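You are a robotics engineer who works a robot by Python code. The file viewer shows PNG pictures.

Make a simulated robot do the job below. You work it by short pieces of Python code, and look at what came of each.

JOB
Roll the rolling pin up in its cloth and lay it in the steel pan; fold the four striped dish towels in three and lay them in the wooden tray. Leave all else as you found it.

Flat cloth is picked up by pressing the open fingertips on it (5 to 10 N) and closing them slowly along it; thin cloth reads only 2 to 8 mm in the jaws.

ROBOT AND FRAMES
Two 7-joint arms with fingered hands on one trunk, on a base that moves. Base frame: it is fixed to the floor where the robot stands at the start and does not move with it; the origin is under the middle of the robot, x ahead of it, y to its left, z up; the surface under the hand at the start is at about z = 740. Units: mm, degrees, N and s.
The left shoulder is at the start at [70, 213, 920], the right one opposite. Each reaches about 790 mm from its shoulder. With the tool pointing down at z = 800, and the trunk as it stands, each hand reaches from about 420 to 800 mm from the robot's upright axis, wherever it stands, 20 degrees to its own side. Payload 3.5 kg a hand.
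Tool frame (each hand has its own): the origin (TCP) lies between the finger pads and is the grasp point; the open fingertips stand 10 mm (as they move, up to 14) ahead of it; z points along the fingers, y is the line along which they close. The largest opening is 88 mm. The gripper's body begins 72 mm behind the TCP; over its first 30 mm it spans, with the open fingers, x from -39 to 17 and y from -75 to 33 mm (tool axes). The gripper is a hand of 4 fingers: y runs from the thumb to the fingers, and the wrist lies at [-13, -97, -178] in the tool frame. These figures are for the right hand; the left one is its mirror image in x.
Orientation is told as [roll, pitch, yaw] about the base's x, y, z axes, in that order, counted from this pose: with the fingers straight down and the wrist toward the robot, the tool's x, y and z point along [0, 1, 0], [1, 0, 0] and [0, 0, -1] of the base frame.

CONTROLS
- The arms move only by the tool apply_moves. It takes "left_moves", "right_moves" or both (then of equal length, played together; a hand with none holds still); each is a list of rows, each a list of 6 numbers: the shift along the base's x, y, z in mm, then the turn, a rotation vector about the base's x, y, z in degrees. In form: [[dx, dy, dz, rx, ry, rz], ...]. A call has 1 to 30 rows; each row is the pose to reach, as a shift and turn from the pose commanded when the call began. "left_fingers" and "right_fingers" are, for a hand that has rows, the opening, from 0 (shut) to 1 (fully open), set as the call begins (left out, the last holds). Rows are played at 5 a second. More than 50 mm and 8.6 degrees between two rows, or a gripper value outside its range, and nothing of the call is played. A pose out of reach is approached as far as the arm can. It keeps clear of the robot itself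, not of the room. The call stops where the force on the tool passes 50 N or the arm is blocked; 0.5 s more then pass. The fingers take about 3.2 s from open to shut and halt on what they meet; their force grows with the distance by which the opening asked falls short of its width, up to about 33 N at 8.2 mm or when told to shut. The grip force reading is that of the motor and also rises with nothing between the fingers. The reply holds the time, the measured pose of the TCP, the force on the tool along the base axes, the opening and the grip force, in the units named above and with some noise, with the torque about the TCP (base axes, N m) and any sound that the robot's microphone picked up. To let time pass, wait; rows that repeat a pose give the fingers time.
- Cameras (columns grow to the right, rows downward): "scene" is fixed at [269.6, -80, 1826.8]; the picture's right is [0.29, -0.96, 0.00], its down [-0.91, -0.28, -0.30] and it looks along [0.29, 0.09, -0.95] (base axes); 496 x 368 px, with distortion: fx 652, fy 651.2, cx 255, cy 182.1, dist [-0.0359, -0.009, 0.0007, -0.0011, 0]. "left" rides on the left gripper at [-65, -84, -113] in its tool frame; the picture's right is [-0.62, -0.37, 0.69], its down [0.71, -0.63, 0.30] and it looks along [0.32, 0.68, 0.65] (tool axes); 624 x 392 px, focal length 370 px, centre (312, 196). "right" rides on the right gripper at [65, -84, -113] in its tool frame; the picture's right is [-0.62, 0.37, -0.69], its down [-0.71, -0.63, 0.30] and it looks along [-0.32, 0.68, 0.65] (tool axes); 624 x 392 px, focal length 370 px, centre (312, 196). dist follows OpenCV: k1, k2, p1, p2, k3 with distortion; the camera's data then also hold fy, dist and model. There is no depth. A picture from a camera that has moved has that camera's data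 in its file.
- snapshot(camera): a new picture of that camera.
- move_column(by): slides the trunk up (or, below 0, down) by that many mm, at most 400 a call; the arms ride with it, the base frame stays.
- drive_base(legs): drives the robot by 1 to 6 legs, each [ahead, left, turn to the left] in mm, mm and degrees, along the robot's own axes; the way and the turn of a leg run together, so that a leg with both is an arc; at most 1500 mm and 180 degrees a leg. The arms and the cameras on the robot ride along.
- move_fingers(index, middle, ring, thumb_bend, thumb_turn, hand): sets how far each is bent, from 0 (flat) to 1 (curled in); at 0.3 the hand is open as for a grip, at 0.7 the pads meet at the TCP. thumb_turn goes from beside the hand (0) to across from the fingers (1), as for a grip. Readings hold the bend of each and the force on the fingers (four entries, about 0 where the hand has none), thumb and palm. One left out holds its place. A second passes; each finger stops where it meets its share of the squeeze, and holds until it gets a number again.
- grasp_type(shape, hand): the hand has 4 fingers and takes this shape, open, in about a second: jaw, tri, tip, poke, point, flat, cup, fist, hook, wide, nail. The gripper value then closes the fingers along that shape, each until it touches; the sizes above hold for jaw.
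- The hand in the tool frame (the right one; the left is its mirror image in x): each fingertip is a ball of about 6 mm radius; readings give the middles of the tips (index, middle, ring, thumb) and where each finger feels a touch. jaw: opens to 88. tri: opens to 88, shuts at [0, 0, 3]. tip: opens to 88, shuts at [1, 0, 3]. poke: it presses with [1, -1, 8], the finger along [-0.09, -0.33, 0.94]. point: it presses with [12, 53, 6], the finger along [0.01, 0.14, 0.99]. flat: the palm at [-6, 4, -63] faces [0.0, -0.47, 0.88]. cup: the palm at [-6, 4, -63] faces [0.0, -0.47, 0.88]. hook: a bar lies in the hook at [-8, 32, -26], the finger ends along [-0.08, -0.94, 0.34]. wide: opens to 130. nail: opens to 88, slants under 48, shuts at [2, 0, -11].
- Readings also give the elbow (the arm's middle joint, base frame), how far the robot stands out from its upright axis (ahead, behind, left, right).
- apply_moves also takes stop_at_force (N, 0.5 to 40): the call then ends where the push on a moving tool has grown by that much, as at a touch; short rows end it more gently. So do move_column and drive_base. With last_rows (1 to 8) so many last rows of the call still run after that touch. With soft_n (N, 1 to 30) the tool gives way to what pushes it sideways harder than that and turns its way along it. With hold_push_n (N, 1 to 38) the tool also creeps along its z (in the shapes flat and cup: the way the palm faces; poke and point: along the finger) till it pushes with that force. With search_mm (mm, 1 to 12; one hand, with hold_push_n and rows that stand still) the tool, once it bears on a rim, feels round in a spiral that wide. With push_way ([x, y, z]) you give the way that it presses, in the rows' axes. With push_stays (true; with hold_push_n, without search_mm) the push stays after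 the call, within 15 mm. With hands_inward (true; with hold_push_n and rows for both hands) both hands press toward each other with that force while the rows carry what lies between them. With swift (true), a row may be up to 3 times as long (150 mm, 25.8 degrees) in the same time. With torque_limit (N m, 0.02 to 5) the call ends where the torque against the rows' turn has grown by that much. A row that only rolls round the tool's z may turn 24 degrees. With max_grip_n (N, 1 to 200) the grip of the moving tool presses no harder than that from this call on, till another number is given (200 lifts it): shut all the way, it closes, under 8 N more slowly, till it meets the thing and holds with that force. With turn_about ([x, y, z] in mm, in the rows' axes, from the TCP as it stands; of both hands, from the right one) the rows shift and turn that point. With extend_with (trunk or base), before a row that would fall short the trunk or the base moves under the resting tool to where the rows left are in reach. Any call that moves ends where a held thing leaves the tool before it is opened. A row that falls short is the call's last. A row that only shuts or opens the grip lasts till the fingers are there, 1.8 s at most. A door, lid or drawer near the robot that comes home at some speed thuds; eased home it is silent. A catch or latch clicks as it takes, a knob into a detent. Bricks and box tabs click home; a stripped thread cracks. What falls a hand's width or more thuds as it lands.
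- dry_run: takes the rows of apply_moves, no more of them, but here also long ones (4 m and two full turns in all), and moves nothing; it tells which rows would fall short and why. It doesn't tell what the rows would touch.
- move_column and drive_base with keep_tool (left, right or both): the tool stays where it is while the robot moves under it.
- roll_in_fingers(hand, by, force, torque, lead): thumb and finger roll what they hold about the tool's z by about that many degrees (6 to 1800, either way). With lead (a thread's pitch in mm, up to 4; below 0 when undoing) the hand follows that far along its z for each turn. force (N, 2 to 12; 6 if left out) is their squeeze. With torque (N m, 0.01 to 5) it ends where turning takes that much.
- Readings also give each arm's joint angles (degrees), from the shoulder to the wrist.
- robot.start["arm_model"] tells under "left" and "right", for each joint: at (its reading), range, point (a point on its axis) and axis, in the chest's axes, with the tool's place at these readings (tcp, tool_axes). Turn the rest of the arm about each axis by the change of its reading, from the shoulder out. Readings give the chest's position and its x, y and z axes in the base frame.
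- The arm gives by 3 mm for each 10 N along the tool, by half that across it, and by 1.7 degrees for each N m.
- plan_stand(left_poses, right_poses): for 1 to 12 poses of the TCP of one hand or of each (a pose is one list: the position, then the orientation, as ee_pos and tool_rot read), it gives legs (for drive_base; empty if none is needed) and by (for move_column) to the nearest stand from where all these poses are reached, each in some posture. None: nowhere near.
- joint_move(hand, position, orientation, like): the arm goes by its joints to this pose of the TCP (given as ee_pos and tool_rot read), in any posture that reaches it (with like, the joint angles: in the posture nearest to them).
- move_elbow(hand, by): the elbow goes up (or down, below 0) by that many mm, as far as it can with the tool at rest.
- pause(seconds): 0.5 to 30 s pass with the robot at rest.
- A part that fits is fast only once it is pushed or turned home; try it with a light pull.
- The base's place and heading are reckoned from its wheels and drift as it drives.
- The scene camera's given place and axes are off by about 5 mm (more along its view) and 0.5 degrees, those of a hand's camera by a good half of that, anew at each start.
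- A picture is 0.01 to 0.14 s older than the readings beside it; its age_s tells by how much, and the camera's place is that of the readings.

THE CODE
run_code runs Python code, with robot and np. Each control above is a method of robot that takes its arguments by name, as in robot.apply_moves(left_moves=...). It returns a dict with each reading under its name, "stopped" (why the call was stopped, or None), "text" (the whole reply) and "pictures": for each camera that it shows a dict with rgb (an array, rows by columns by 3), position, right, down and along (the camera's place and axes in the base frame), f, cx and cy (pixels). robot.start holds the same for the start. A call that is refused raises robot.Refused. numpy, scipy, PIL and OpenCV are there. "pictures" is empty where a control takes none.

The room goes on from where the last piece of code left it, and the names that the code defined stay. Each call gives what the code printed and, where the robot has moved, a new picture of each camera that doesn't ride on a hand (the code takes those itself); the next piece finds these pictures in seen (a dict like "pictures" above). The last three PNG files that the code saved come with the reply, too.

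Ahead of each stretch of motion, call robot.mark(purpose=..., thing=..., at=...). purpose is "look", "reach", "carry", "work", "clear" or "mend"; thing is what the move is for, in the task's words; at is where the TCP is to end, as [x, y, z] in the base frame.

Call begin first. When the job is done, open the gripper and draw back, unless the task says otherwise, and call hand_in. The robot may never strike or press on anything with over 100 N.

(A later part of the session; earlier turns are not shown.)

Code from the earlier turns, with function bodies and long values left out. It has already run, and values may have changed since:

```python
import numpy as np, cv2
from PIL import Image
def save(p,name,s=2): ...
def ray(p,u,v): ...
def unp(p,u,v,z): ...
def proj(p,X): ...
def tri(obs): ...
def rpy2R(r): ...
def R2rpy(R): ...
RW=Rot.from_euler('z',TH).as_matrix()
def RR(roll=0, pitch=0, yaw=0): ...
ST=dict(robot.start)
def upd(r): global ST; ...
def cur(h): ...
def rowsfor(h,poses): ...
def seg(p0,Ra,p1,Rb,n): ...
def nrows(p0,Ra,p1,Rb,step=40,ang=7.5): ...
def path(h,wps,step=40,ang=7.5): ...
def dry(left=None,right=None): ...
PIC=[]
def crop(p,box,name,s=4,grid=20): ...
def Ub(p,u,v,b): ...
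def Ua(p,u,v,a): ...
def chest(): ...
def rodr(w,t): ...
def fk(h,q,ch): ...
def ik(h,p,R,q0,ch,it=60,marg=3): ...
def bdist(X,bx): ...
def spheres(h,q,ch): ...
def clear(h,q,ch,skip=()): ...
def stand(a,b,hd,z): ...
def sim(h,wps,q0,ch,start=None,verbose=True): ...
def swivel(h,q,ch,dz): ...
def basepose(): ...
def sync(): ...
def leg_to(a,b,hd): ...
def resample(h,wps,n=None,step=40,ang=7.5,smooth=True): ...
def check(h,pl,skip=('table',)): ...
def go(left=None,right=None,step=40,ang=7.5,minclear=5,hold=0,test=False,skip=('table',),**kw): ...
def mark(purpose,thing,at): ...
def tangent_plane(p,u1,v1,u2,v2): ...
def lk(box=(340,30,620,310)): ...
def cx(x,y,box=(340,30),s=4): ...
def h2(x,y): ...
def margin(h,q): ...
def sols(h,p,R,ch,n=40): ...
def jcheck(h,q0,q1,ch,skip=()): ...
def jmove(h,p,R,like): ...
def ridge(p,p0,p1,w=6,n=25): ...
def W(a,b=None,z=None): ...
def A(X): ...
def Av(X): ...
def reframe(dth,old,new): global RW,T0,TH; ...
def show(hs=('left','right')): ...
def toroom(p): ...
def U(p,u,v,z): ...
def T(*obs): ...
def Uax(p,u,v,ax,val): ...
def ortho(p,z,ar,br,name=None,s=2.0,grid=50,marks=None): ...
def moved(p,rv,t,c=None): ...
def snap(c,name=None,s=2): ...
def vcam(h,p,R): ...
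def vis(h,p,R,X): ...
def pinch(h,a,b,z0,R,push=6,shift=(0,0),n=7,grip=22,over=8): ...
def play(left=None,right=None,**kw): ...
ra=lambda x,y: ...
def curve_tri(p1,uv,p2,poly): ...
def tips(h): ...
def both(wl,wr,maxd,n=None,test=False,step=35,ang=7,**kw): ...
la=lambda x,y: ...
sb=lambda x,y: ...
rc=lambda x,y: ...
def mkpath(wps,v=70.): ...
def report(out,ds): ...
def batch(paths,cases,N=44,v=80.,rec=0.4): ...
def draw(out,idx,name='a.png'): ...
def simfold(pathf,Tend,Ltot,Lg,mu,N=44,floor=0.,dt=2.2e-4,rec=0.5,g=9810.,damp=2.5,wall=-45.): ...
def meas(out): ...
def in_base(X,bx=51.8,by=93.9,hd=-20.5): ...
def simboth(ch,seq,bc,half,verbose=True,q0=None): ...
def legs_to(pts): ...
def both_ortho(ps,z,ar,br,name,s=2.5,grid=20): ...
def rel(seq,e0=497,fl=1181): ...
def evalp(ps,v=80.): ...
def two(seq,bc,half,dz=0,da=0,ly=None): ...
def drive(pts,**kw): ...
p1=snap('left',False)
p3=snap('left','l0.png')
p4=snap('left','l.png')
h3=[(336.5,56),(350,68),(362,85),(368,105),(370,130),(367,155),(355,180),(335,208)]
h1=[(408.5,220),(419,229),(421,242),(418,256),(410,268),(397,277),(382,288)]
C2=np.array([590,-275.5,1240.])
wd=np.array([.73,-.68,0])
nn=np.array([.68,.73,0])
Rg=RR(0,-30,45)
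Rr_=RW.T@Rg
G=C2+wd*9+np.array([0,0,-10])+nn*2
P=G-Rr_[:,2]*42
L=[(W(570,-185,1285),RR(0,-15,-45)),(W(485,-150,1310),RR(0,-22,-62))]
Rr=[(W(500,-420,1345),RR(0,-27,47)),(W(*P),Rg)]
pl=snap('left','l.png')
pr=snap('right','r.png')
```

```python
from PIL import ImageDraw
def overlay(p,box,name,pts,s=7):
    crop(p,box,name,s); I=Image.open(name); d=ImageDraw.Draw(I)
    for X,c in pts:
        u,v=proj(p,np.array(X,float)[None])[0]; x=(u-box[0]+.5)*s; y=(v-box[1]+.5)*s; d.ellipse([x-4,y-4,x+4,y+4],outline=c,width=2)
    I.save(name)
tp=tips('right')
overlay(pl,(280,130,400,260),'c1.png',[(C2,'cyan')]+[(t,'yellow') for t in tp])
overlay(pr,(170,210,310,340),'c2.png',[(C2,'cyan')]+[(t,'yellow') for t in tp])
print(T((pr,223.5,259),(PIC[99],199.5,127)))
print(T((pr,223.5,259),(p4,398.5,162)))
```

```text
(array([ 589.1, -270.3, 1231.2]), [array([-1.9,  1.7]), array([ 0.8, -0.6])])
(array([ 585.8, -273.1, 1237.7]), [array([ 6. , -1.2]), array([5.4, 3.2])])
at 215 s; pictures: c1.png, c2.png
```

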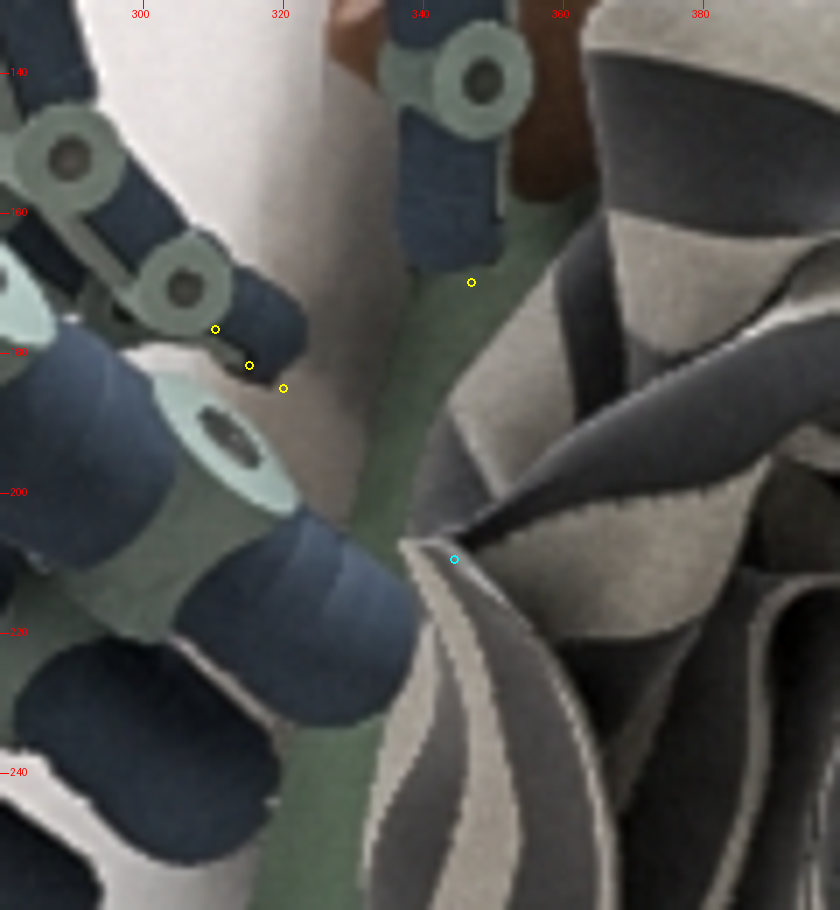

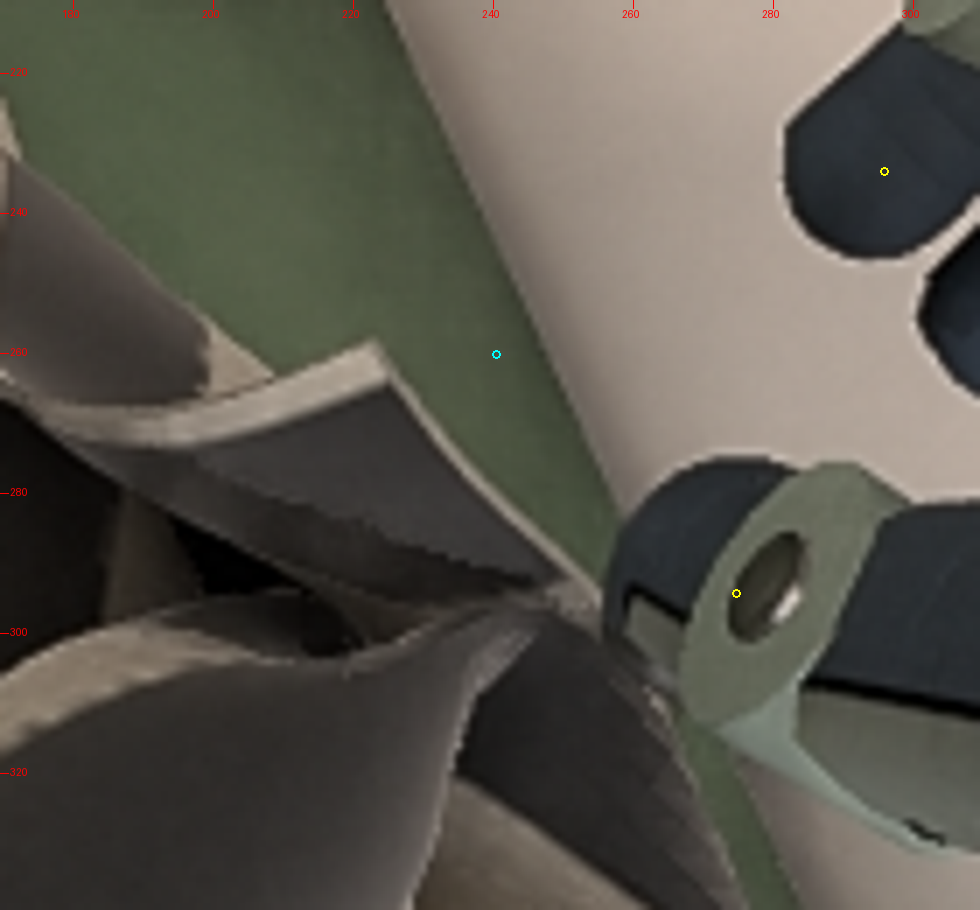

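```python
c=T((pr,223.5,259),(pl,343.5+3,208.5+8.5)); print(c)
print('knee',T((pr,244,296),(pl,344+3,206+8.5)))
print('band pts')
for uv in [(220,305),(205,296),(190,297),(172,305)]:
    print(uv,curve_tri(pr,uv,dict(pl),np.array([(344,206),(352,200),(365,190),(380,181),(395,174),(410,176)])+[3,8.5]))
print('hem')
for uv in [(210,265),(195,271),(178,269),(167,258)]:
    print(uv,curve_tri(pr,uv,dict(pl),np.array([(343.5,208.5),(352,216),(360,227),(365,240),(366,255),(364,275),(357,292)])+[3,8.5]))
```

```text
(array([ 590.1, -270.2, 1234. ]), [array([ 3.6, -1.4]), array([2. , 0.5])])
knee (array([ 605. , -285.9, 1225.7]), [array([ 0.7, -0.3]), array([0.4, 0.1])])
band pts
(220, 305) (array([ 582.8, -290.5, 1225.9]), np.float64(0.1))
(205, 296) (array([ 571.3, -287.6, 1228.7]), np.float64(0.1))
(190, 297) (array([ 562.6, -287.8, 1228.4]), np.float64(0.1))
(172, 305) (array([ 553.8, -290. , 1226.6]), np.float64(0.1))
hem
(210, 265) (array([ 590.9, -267.5, 1223.2]), np.float64(0.1))
(195, 271) (array([ 592.9, -264.2, 1212.4]), np.float64(0.1))
(178, 269) (array([ 599.4, -253.6, 1198. ]), np.float64(0.0))
(167, 258) (array([ 612.1, -235.8, 1183. ]), np.float64(1.4))
at 215 s; pictures: none, as the robot has not moved
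```

```python
G=np.array([598,-273.3,1222.])
mark('reach','black striped dish towel',G)
r=go(right=[(W(595,-276,1250),Rg),(W(*G),Rg)],step=12,skip=('shelf',)); show(['right'])
pl=snap('left',False); pr=snap('right',False)
crop(pl,(290,150,410,280),'c1.png',7); crop(pr,(190,170,370,340),'c2.png',5)
```

```text
t 217.3 stop  base [ -83.1 -477.9   -0.1] chest z 1269.3
  right [ 597.3 -273.4 1222.3] rpy [  0.  -30.1  45.2] F [ 0.1  0.8 -0.4] w 16.7 gf 0.1 elb [ 257. -597. 1345.] q [108. -14.  66.  38.  18.  -9. -58.]
pic 102 left at [ 371.8  -73.5 1382.7]
pic 103 right at [ 459.1 -319.8 1278. ]
at 217 s; pictures: scene, c1.png, c2.png
```

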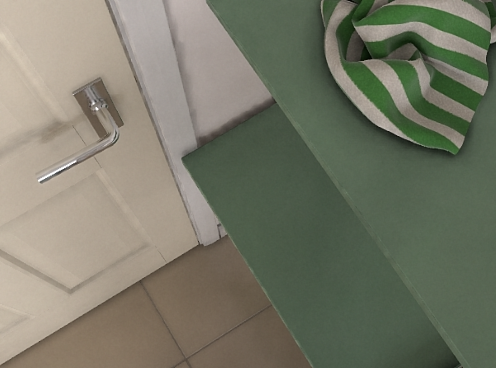

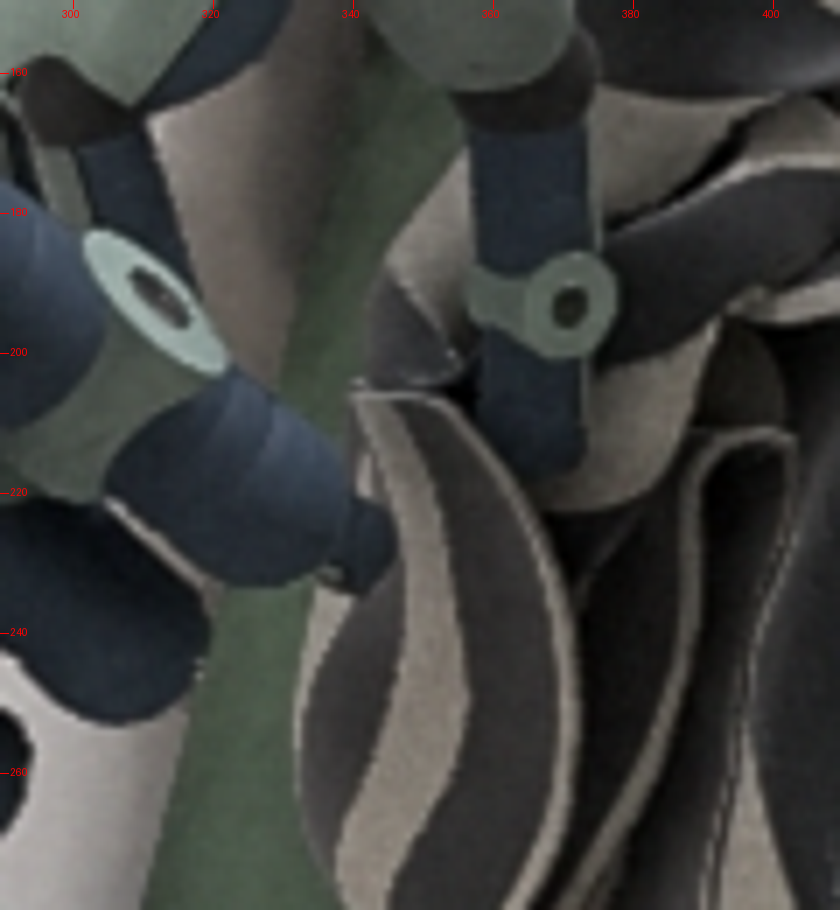

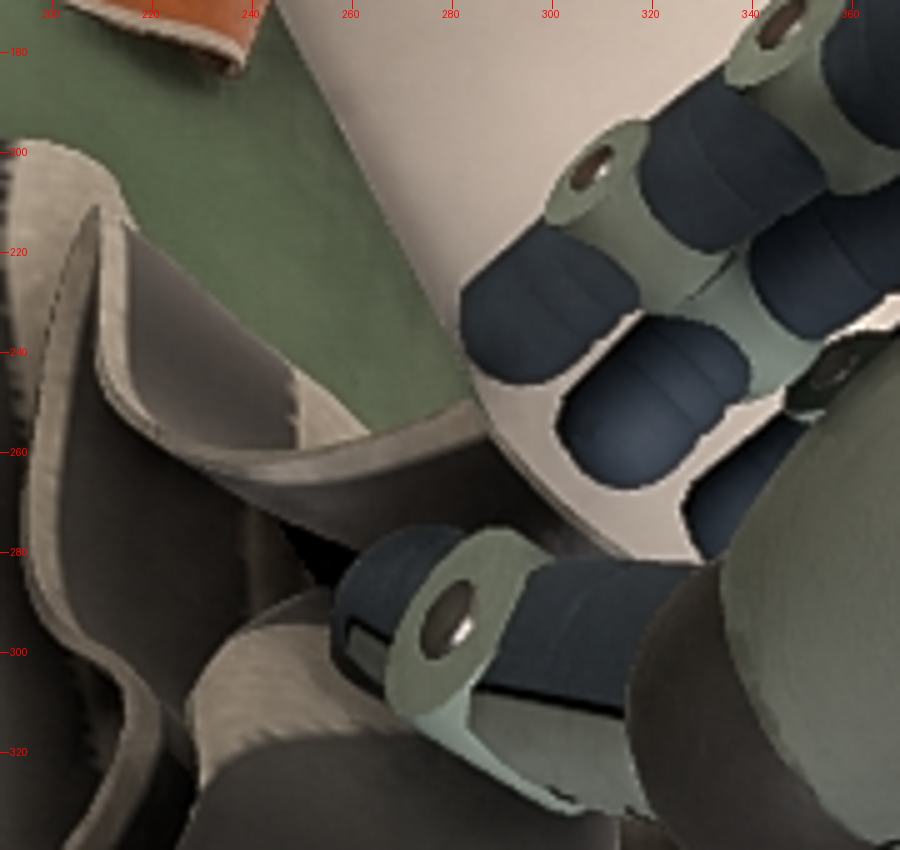

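```python
G2=G+Rr_[:,2]*3
r=play(right=[(W(*G2),Rg)]*5,right_fingers=0.0,max_grip_n=22); show(['right']); print(ST['right_fingertips'],ST['right_finger forces'])
mark('carry','black striped dish towel',(585,-285,1285))
r=go(right=[(W(596,-275,1245),Rg),(W(585,-285,1285),Rg)],step=18,skip=('shelf',)); show(['right'])
pl=snap('left','l.png'); pr=snap('right','r.png')
```

```text
t 218.8 stop  base [ -83.1 -477.9   -0.1] chest z 1269.3
  right [ 599.  -272.8 1220.3] rpy [  0.1 -30.1  45.2] F [ 0.5  0.4 -0.1] w 0.0 gf 22.2 elb [ 257. -595. 1343.] q [108. -15.  66.  37.  18.  -9. -58.]
[[5.8, 3.2, 4.0], [-9.1, 0.8, 3.6], [-22.7, -1.0, 0.3], [-0.7, -6.4, 3.6]] [0.0, 0.0, 0.0, 0.1, 0.0, 0.0]
t 220.4 stop  base [ -83.1 -477.9   -0.1] chest z 1269.3
  right [ 585.  -286.  1285.7] rpy [  0.  -30.1  45.2] F [ 0.7  0.9 -0.3] w 0.0 gf 21.8 elb [ 247. -612. 1385.] q [116. -11.  68.  42.  23. -12. -55.]
pic 104 left at [ 372.1  -73.1 1382.4]
pic 105 right at [ 447.1 -331.7 1341.6]
at 220 s; pictures: scene, l.png, r.png
```

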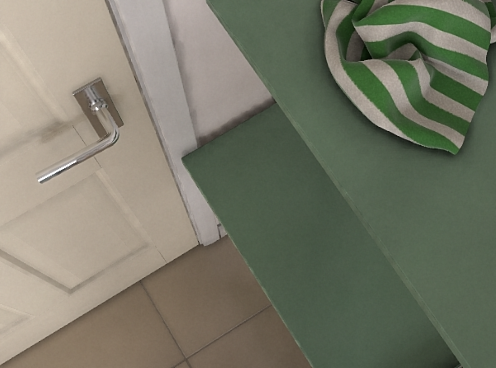

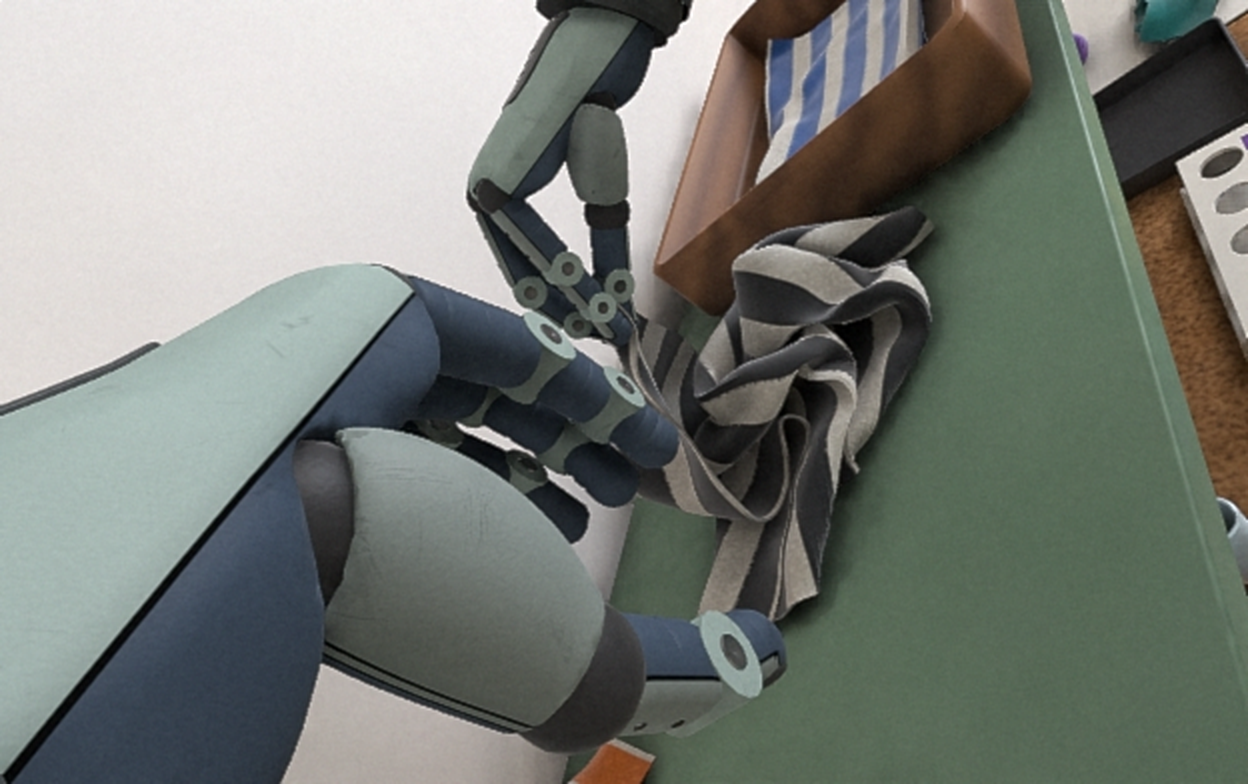

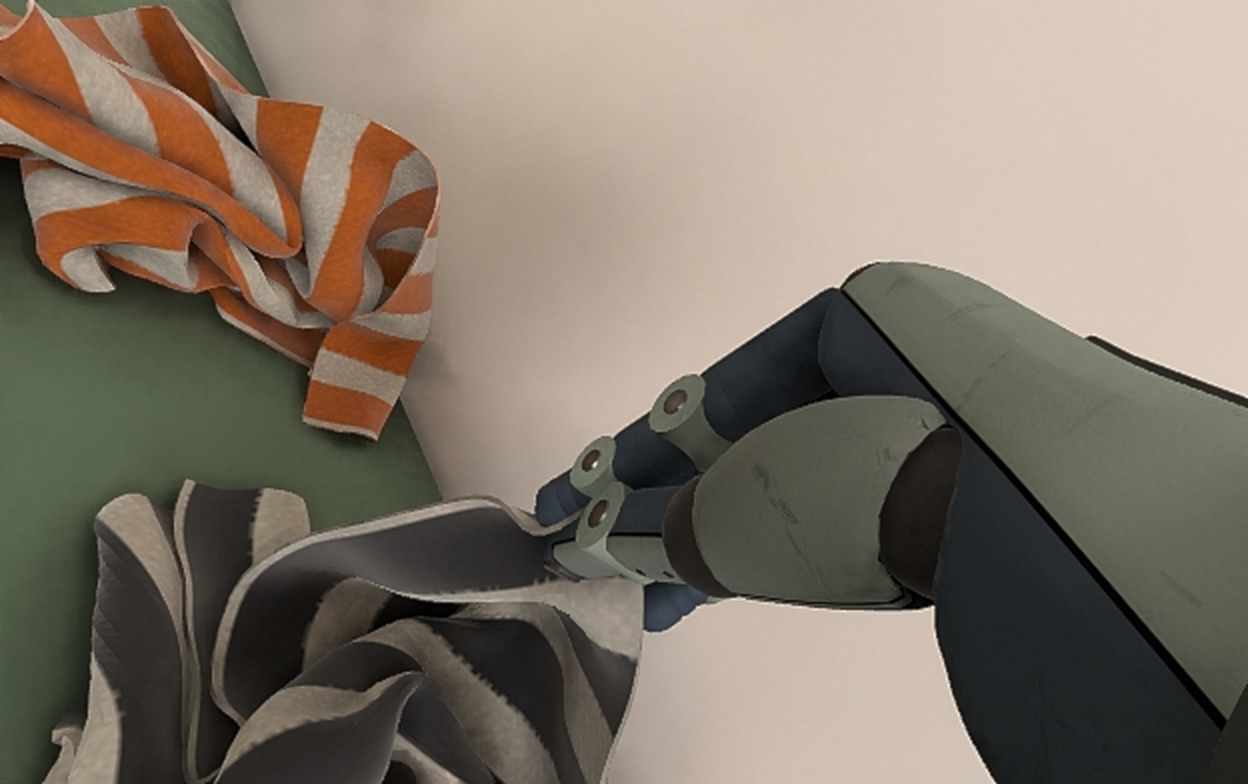

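```python
Rr=[(W(560,-305,1400),RR(0,-30,42)),(W(510,-330,1510),RR(0,-33,35)),(W(420,-375,1520),RR(0,-33,25)),(W(385,-450,1500),RR(0,-30,15))]
L=[(W(440,-150,1305),RR(0,-26,-68)),(W(390,-180,1300),RR(0,-30,-72))]
print(go(left=L,right=Rr,step=25,test=True,skip=()))
print(vis('left',*L[-1],[(385,-450,1225),(385,-400,1225),(440,-420,1225),(330,-420,1225),(385,-450,1400),(385,-450,1100)]))
```

```text
check left 18 rows (np.float64(0.10274390713361059), (156, 'shelf', 'palm'), array([155.,  70.,  40.,  88.,  31., -66., -99.]))
check right 18 rows (np.float64(0.09366675712823569), (131, 'trayL', 'w7'), array([159.,  12.,  85.,  83.,  72.,  -7., -23.]))
True
[ True  True  True  True False  True]
at 220 s; pictures: scene
```

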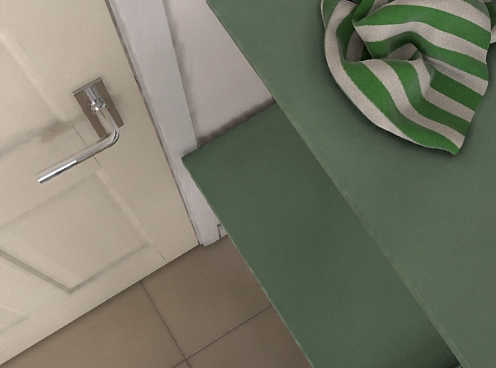

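```python
mark('carry','black striped dish towel',(385,-450,1500))
r=go(left=L,right=Rr,step=25,skip=()); show()
pl=snap('left','l.png'); pr=snap('right','r.png')
```

```text
t 225.2 stop  base [ -83.1 -477.9   -0.1] chest z 1268.8
  left [ 389.5 -179.6 1299.6] rpy [ -0.2 -29.9 -71.7] F [0.2 0.  0.3] w 35.7 gf 0.0 elb [  64.    3. 1365.] q [ 153.   70.   43.   88.   35.  -66. -100.]
  right [ 384.7 -450.2 1500.1] rpy [ -0.1 -30.1  15. ] F [ 0.8  0.8 -0.5] w 0.0 gf 21.7 elb [ 100. -724. 1542.] q [158.  11.  87.  83.  74.  -6. -24.]
pic 106 left at [ 288.9  -76.5 1356.2]
pic 107 right at [ 241.9 -420.5 1556.4]
at 226 s; pictures: scene, l.png, r.png
```

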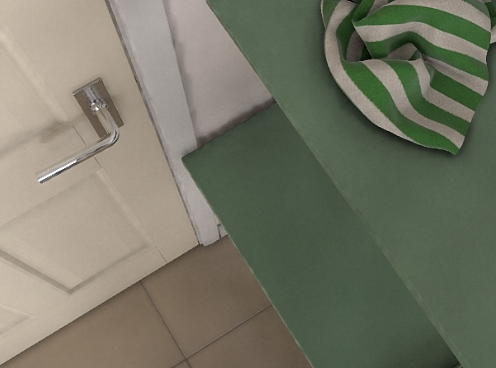

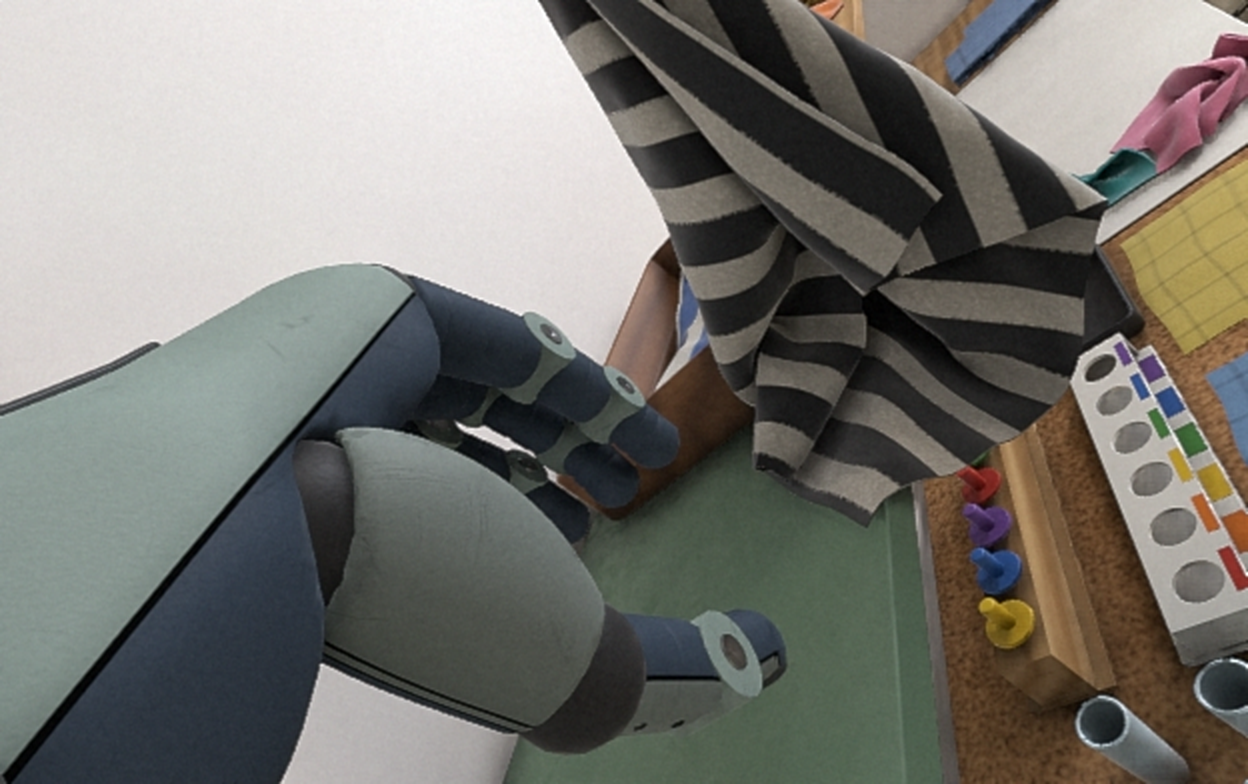

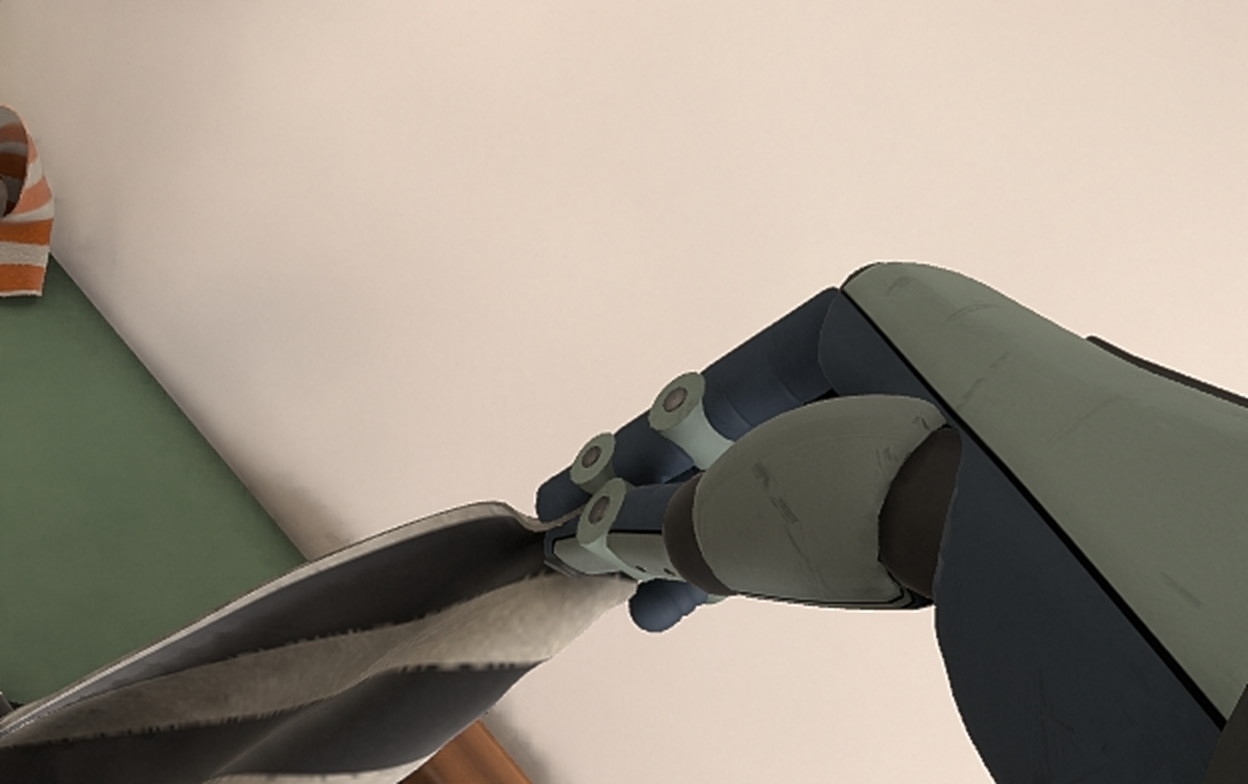

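```python
H=A(cur('right')[0])
for z in (1220,1230,1240,1250,1260):
    X=U(pl,470.5,98.5,z); print(z,np.round(X),round(np.linalg.norm(X-H)), np.round(U(pl,433,146,z)))
crop(pl,(330,0,560,200),'c1.png',5)
```

```text
1220 [ 355. -417. 1220.] 284 [ 399. -388. 1220.]
1230 [ 350. -392. 1230.] 278 [ 391. -365. 1230.]
1240 [ 345. -367. 1240.] 276 [ 383. -342. 1240.]
1250 [ 340. -342. 1250.] 276 [ 375. -319. 1250.]
1260 [ 335. -317. 1260.] 279 [ 367. -296. 1260.]
at 226 s; pictures: c1.png
```

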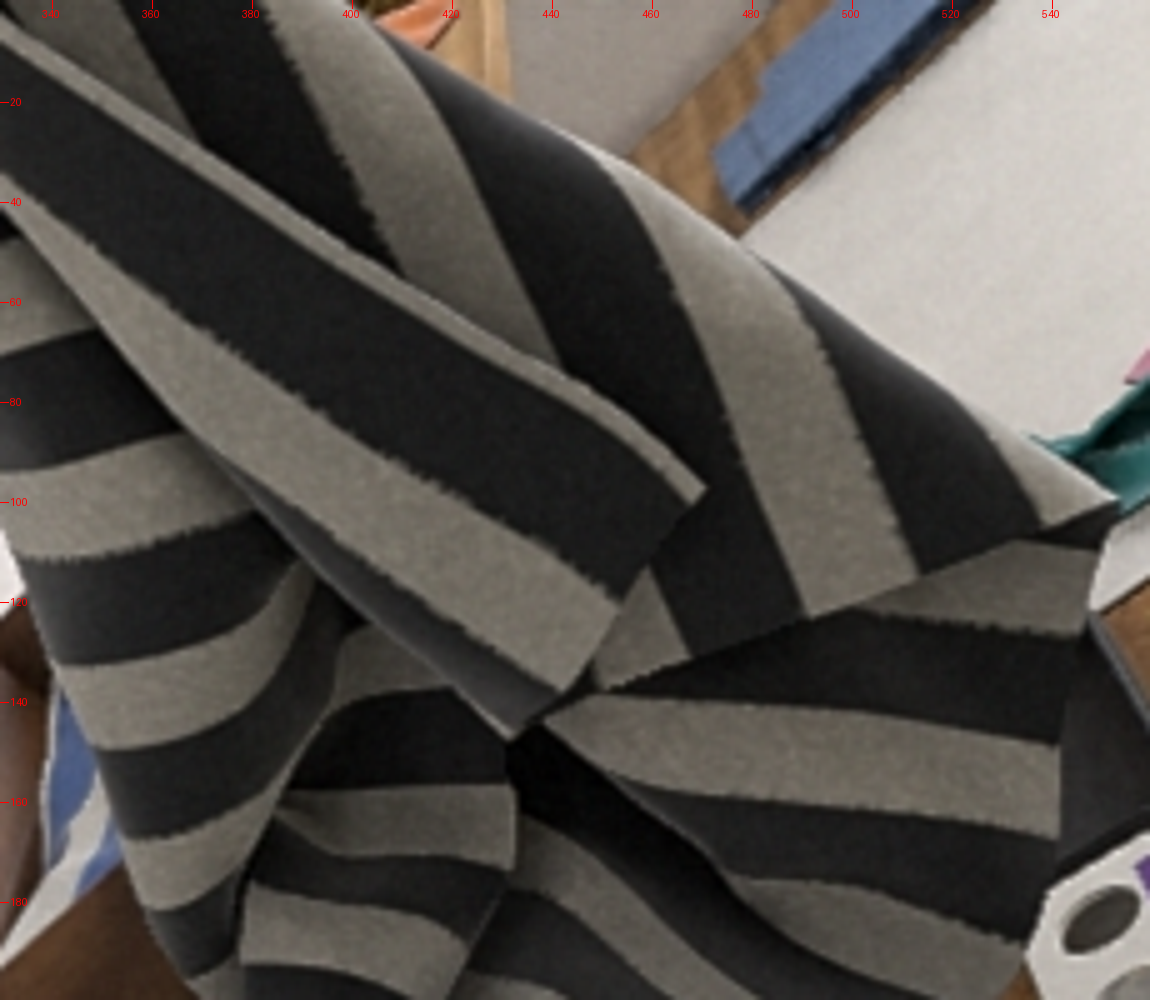

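```python
Rr=[(W(385,-455,1600),RR(0,-42,8)),(W(385,-465,1700),RR(0,-54,0))]
for rp,p_ in (((-60,0,22),(350,-250,1490)),((-60,0,10),(360,-250,1490)),((-70,0,15),(360,-250,1470)),((-55,-15,15),(360,-250,1490))):
    L=[(W(*p_),RR(*rp))]
    print(rp,go(left=L,right=Rr,step=25,test=True,skip=()))
    X=[(385,-465,1425),(385,-405,1425),(440,-435,1425),(330,-435,1425),(385,-465,1500),(385,-465,1300)]
    print(vis('left',*L[-1],X),np.round(proj(vcam('left',*L[-1]),np.array(X,float))).tolist())
```

```text
check left 13 rows (np.float64(0.2211494457212656), (169, 'shelf', 'palm'), array([167.,  64.,  75., 104.,  69., -23.,  13.]))
check right 13 rows (np.float64(0.13370757601013672), (325, 'tray', 'palm'), array([167., -15.,  79.,  23.,  74.,  -2., -50.]))
right hand would fall short: row 12 (row 12: the arm would meet the robot's body; short by 7.0 mm and 1.0 degrees; no clear posture reaches the last pose from here; it does with the base 0.0 mm ahead and 100.0 to the left; it does with the tool turned by [7.0, -6.0, 12.0] degrees about the base axes; with extend_with the robot looks for a place from which the rows are in reach)
(-60, 0, 22) False
[False  True  True False False False] [[623.0, 328.0], [540.0, 318.0], [541.0, 259.0], [642.0, 415.0], [721.0, 251.0], [522.0, 408.0]]
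check left 12 rows (np.float64(0.014758259271450157), (170, 'shelf', 'palm'), array([166.,  64.,  67.,  96.,  60., -35.,   2.]))
check right 12 rows (np.float64(0.15899131211638987), (326, 'tray', 'palm'), array([167., -15.,  79.,  23.,  75.,  -1., -51.]))
right hand would fall short: row 11 (row 11: the arm would meet the robot's body; short by 7.0 mm and 1.0 degrees; no clear posture reaches the last pose from here; it does with the base 0.0 mm ahead and 100.0 to the left; it does with the tool turned by [7.0, -6.0, 12.0] degrees about the base axes; with extend_with the robot looks for a place from which the rows are in reach)
(-60, 0, 10) False
[ True  True  True  True False  True] [[580.0, 284.0], [513.0, 289.0], [502.0, 231.0], [611.0, 362.0], [658.0, 207.0], [496.0, 368.0]]
check left 13 rows (np.float64(0.010150434468846605), (167, 'shelf', 'palm'), array([164.,  74.,  70., 110.,  54., -23.,  14.]))
check right 13 rows (np.float64(0.13370757601013672), (325, 'tray', 'palm'), array([167., -15.,  79.,  23.,  74.,  -2., -50.]))
right hand would fall short: row 12 (row 12: the arm would meet the robot's body; short by 7.0 mm and 1.0 degrees; no clear posture reaches the last pose from here; it does with the base 0.0 mm ahead and 100.0 to the left; it does with the tool turned by [7.0, -6.0, 12.0] degrees about the base axes; with extend_with the robot looks for a place from which the rows are in reach)
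(-70, 0, 15) False
[ True  True  True False False False] [[577.0, 324.0], [512.0, 315.0], [502.0, 260.0], [607.0, 403.0], [667.0, 250.0], [475.0, 407.0]]
check left 11 rows (np.float64(0.021038343277599406), (172, 'shelf', 'palm'), array([167.,  68.,  72., 107.,  60., -19.,  -2.]))
check right 11 rows (np.float64(0.16695223031578887), (327, 'tray', 'palm'), array([167., -15.,  79.,  23.,  75.,  -1., -51.]))
right hand would fall short: row 10 (row 10: the arm would meet the robot's body; short by 6.0 mm and 1.0 degrees; no clear posture reaches the last pose from here; it does with the base 0.0 mm ahead and 100.0 to the left; it does with the tool turned by [7.0, -6.0, 12.0] degrees about the base axes; with extend_with the robot looks for a place from which the rows are in reach)
(-55, -15, 15) False
[False  True  True False False False] [[660.0, 299.0], [572.0, 307.0], [553.0, 251.0], [716.0, 383.0], [720.0, 190.0], [591.0, 424.0]]
at 227 s; pictures: scene
```

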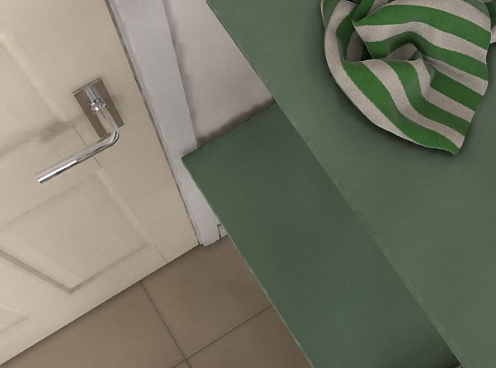

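```python
Rr=[(W(380,-460,1600),RR(0,-42,12)),(W(378,-495,1670),RR(0,-52,8)),(W(380,-545,1695),RR(0,-54,3))]
L=[(W(385,-210,1400),RR(-30,-15,-35)),(W(370,-335,1470),RR(-60,0,0))]
X=[(380,-545,1420),(380,-485,1420),(440,-515,1420),(330,-515,1420),(380,-545,1500),(380,-545,1300)]
print(vis('left',*L[-1],X),np.round(proj(vcam('left',*L[-1]),np.array(X,float))).tolist())
if go(left=L,right=Rr,step=25,test=True,skip=()):
    mark('carry','black striped dish towel',(380,-545,1695))
    r=go(left=L,right=Rr,step=25,skip=()); show()
    pl=snap('left','l.png'); pr=snap('right',False)
```

```text
[ True  True  True  True False  True] [[561.0, 249.0], [504.0, 263.0], [477.0, 201.0], [598.0, 316.0], [640.0, 160.0], [484.0, 336.0]]
check left 12 rows (np.float64(0.016861134931861272), (174, 'shelf', 'palm'), array([152.,  59.,  77., 101.,  49., -32.,   8.]))
check right 12 rows (np.float64(0.15608541709153526), (329, 'tray', 'palm'), array([167.,  10.,  86.,  56.,  74.,   5., -45.]))
t 230.1 stop  base [ -83.1 -477.9   -0.1] chest z 1269.0
  left [ 369.8 -333.6 1470.1] rpy [-60.2   0.1  -0.1] F [0.  0.1 0.1] w 35.7 gf 0.0 elb [  72.  -27. 1422.] q [154.  60.  74. 101.  48. -33.   8.]
  right [ 379.8 -544.  1695.4] rpy [ -0.3 -54.    3.4] F [ 1.1  1.5 -0.5] w 0.0 gf 22.6 elb [  45. -717. 1559.] q [170.  10.  80.  58.  72.   1. -42.]
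pic 108 left at [ 286.6 -267.  1583. ]
pic 109 right at [ 234.7 -487.8 1694.1]
at 232 s; pictures: scene, l.png
```

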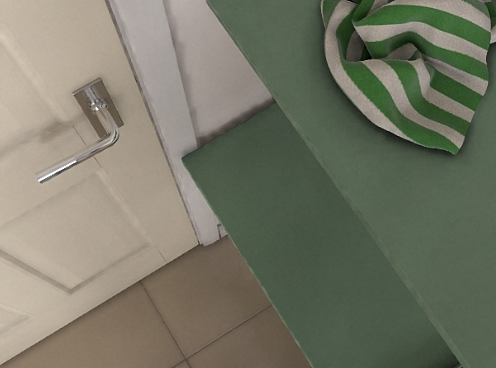

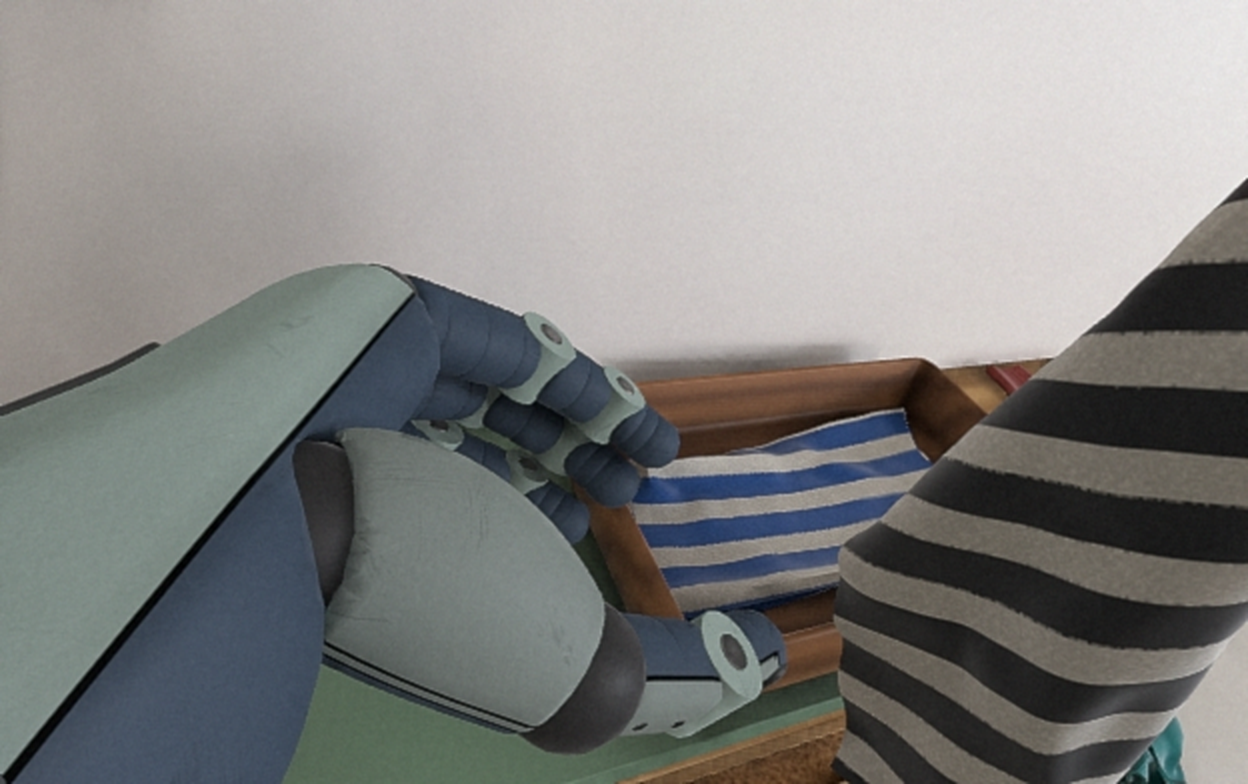

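```python
upd(robot.pause(seconds=1.0))
pl=snap('left','l.png'); pr=snap('right','r.png')
```

```text
pic 110 left at [ 286.5 -267.7 1583.1]
pic 111 right at [ 234.7 -487.7 1694.1]
at 237 s; pictures: scene, l.png, r.png
```

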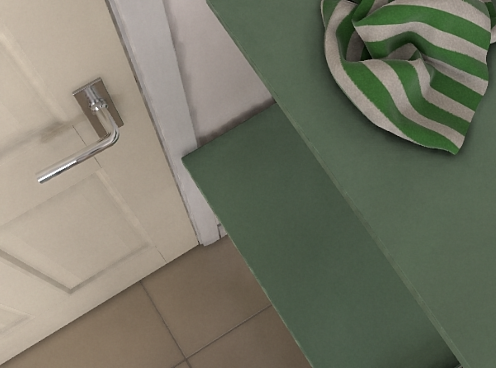

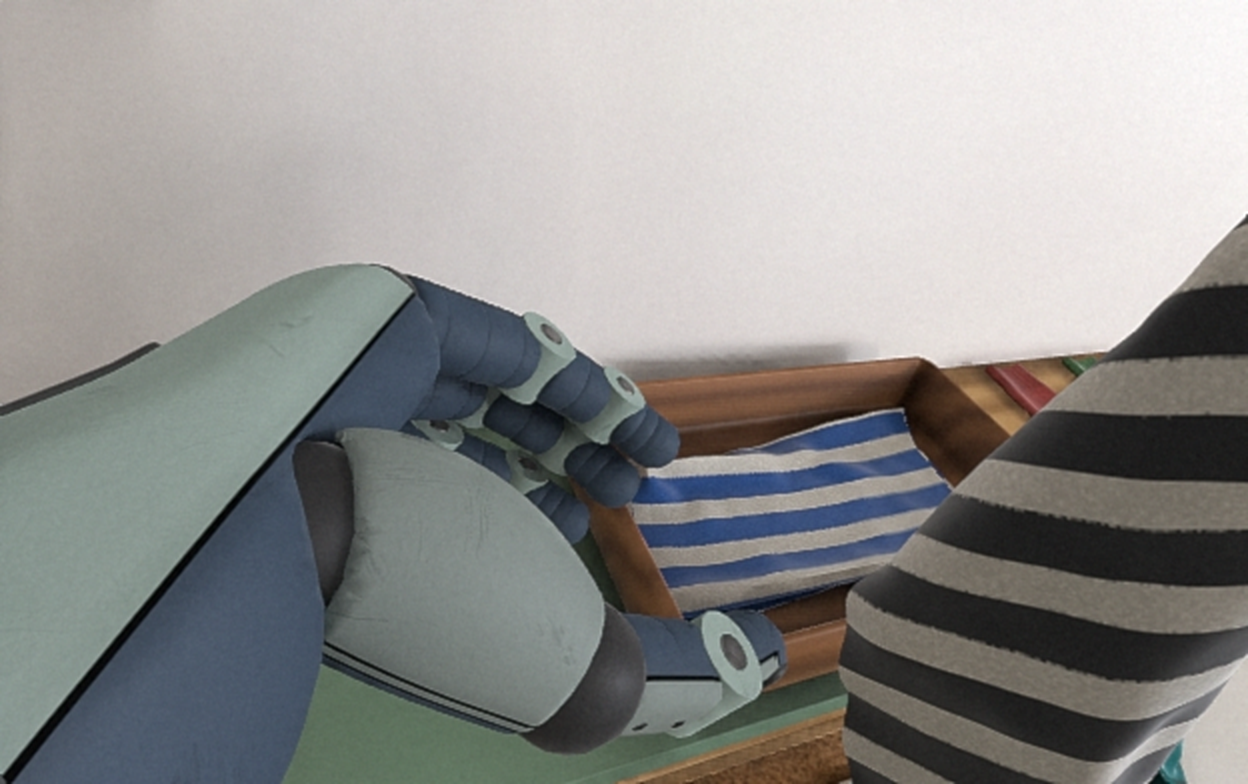

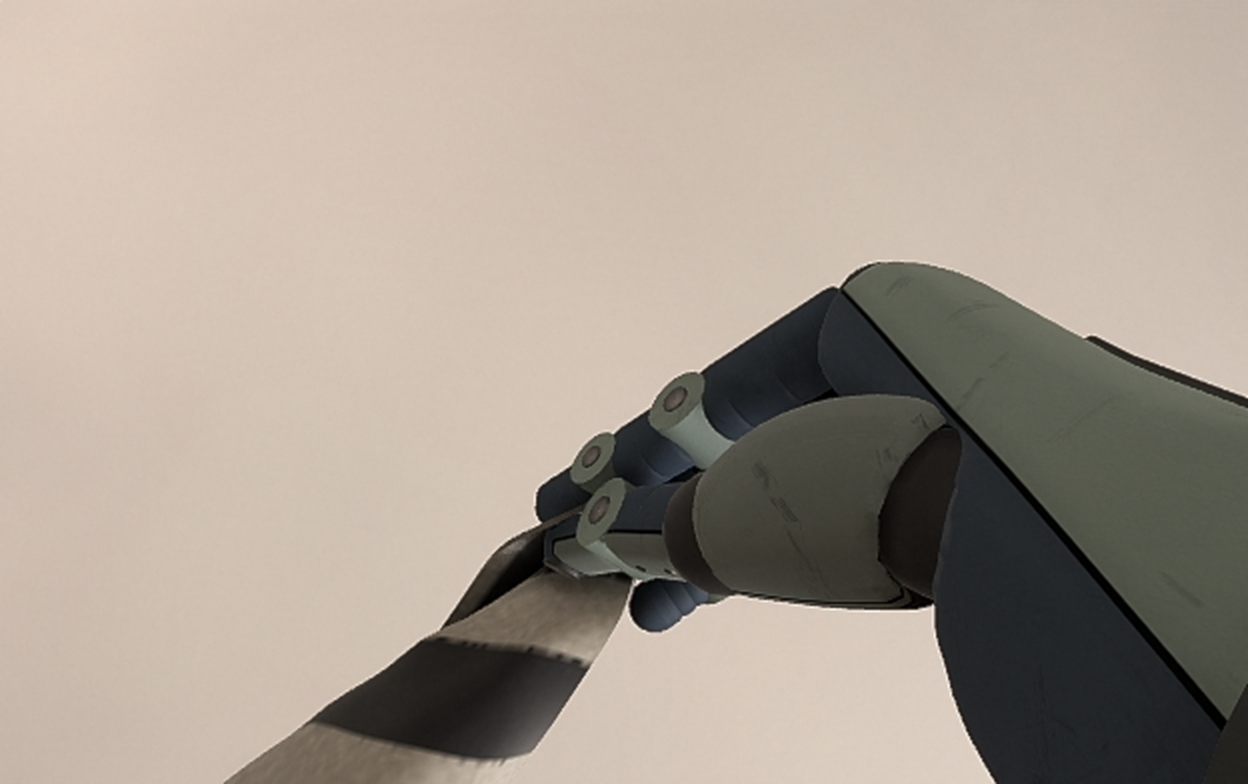

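```python
Rr=[(W(385,-535,1695),RR(0,-52,35)),(W(390,-525,1695),RR(0,-50,65))]
L=[(W(400,-335,1460),RR(-60,0,-12))]
X=[(390,-525,1420),(390,-465,1420),(450,-500,1420),(330,-500,1420),(390,-525,1500),(390,-525,1300)]
print(vis('left',*L[-1],X),np.round(proj(vcam('left',*L[-1]),np.array(X,float))).tolist())
if go(left=L,right=Rr,step=25,ang=5,test=True,skip=()):
    mark('work','black striped dish towel',(390,-525,1695))
    r=go(left=L,right=Rr,step=25,ang=5,skip=()); show()
    upd(robot.pause(seconds=1.5))
    pl=snap('left','l.png'); pr=snap('right','r.png')
```

```text
[ True  True  True  True  True  True] [[528.0, 225.0], [482.0, 249.0], [445.0, 185.0], [596.0, 300.0], [600.0, 130.0], [458.0, 317.0]]
check left 13 rows (np.float64(0.09320975034754149), (285, 'shelf', 'palm'), array([146.,  55.,  72.,  88.,  39., -45.,  -3.]))
check right 13 rows (np.float64(0.25509801329145865), (312, 'bwall', 'palm'), array([150.,  15.,  86.,  27.,  41., -60., -68.]))
t 240.9 stop  base [ -83.1 -477.9   -0.1] chest z 1269.0
  left [ 401.  -334.5 1459.2] rpy [-59.9   0.3 -12.1] F [0.1 0.3 0.3] w 35.7 gf 0.1 elb [ 104.  -44. 1425.] q [147.  55.  72.  89.  40. -46.  -3.]
  right [ 391.  -525.  1695.2] rpy [  0.3 -50.   64.6] F [0.6 0.7 0. ] w 0.0 gf 21.7 elb [ 131. -749. 1522.] q [151.  16.  85.  31.  38. -59. -65.]
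pic 112 left at [ 333.3 -253.5 1573. ]
pic 113 right at [ 271.2 -625.1 1704.2]
at 243 s; pictures: scene, l.png, r.png
```

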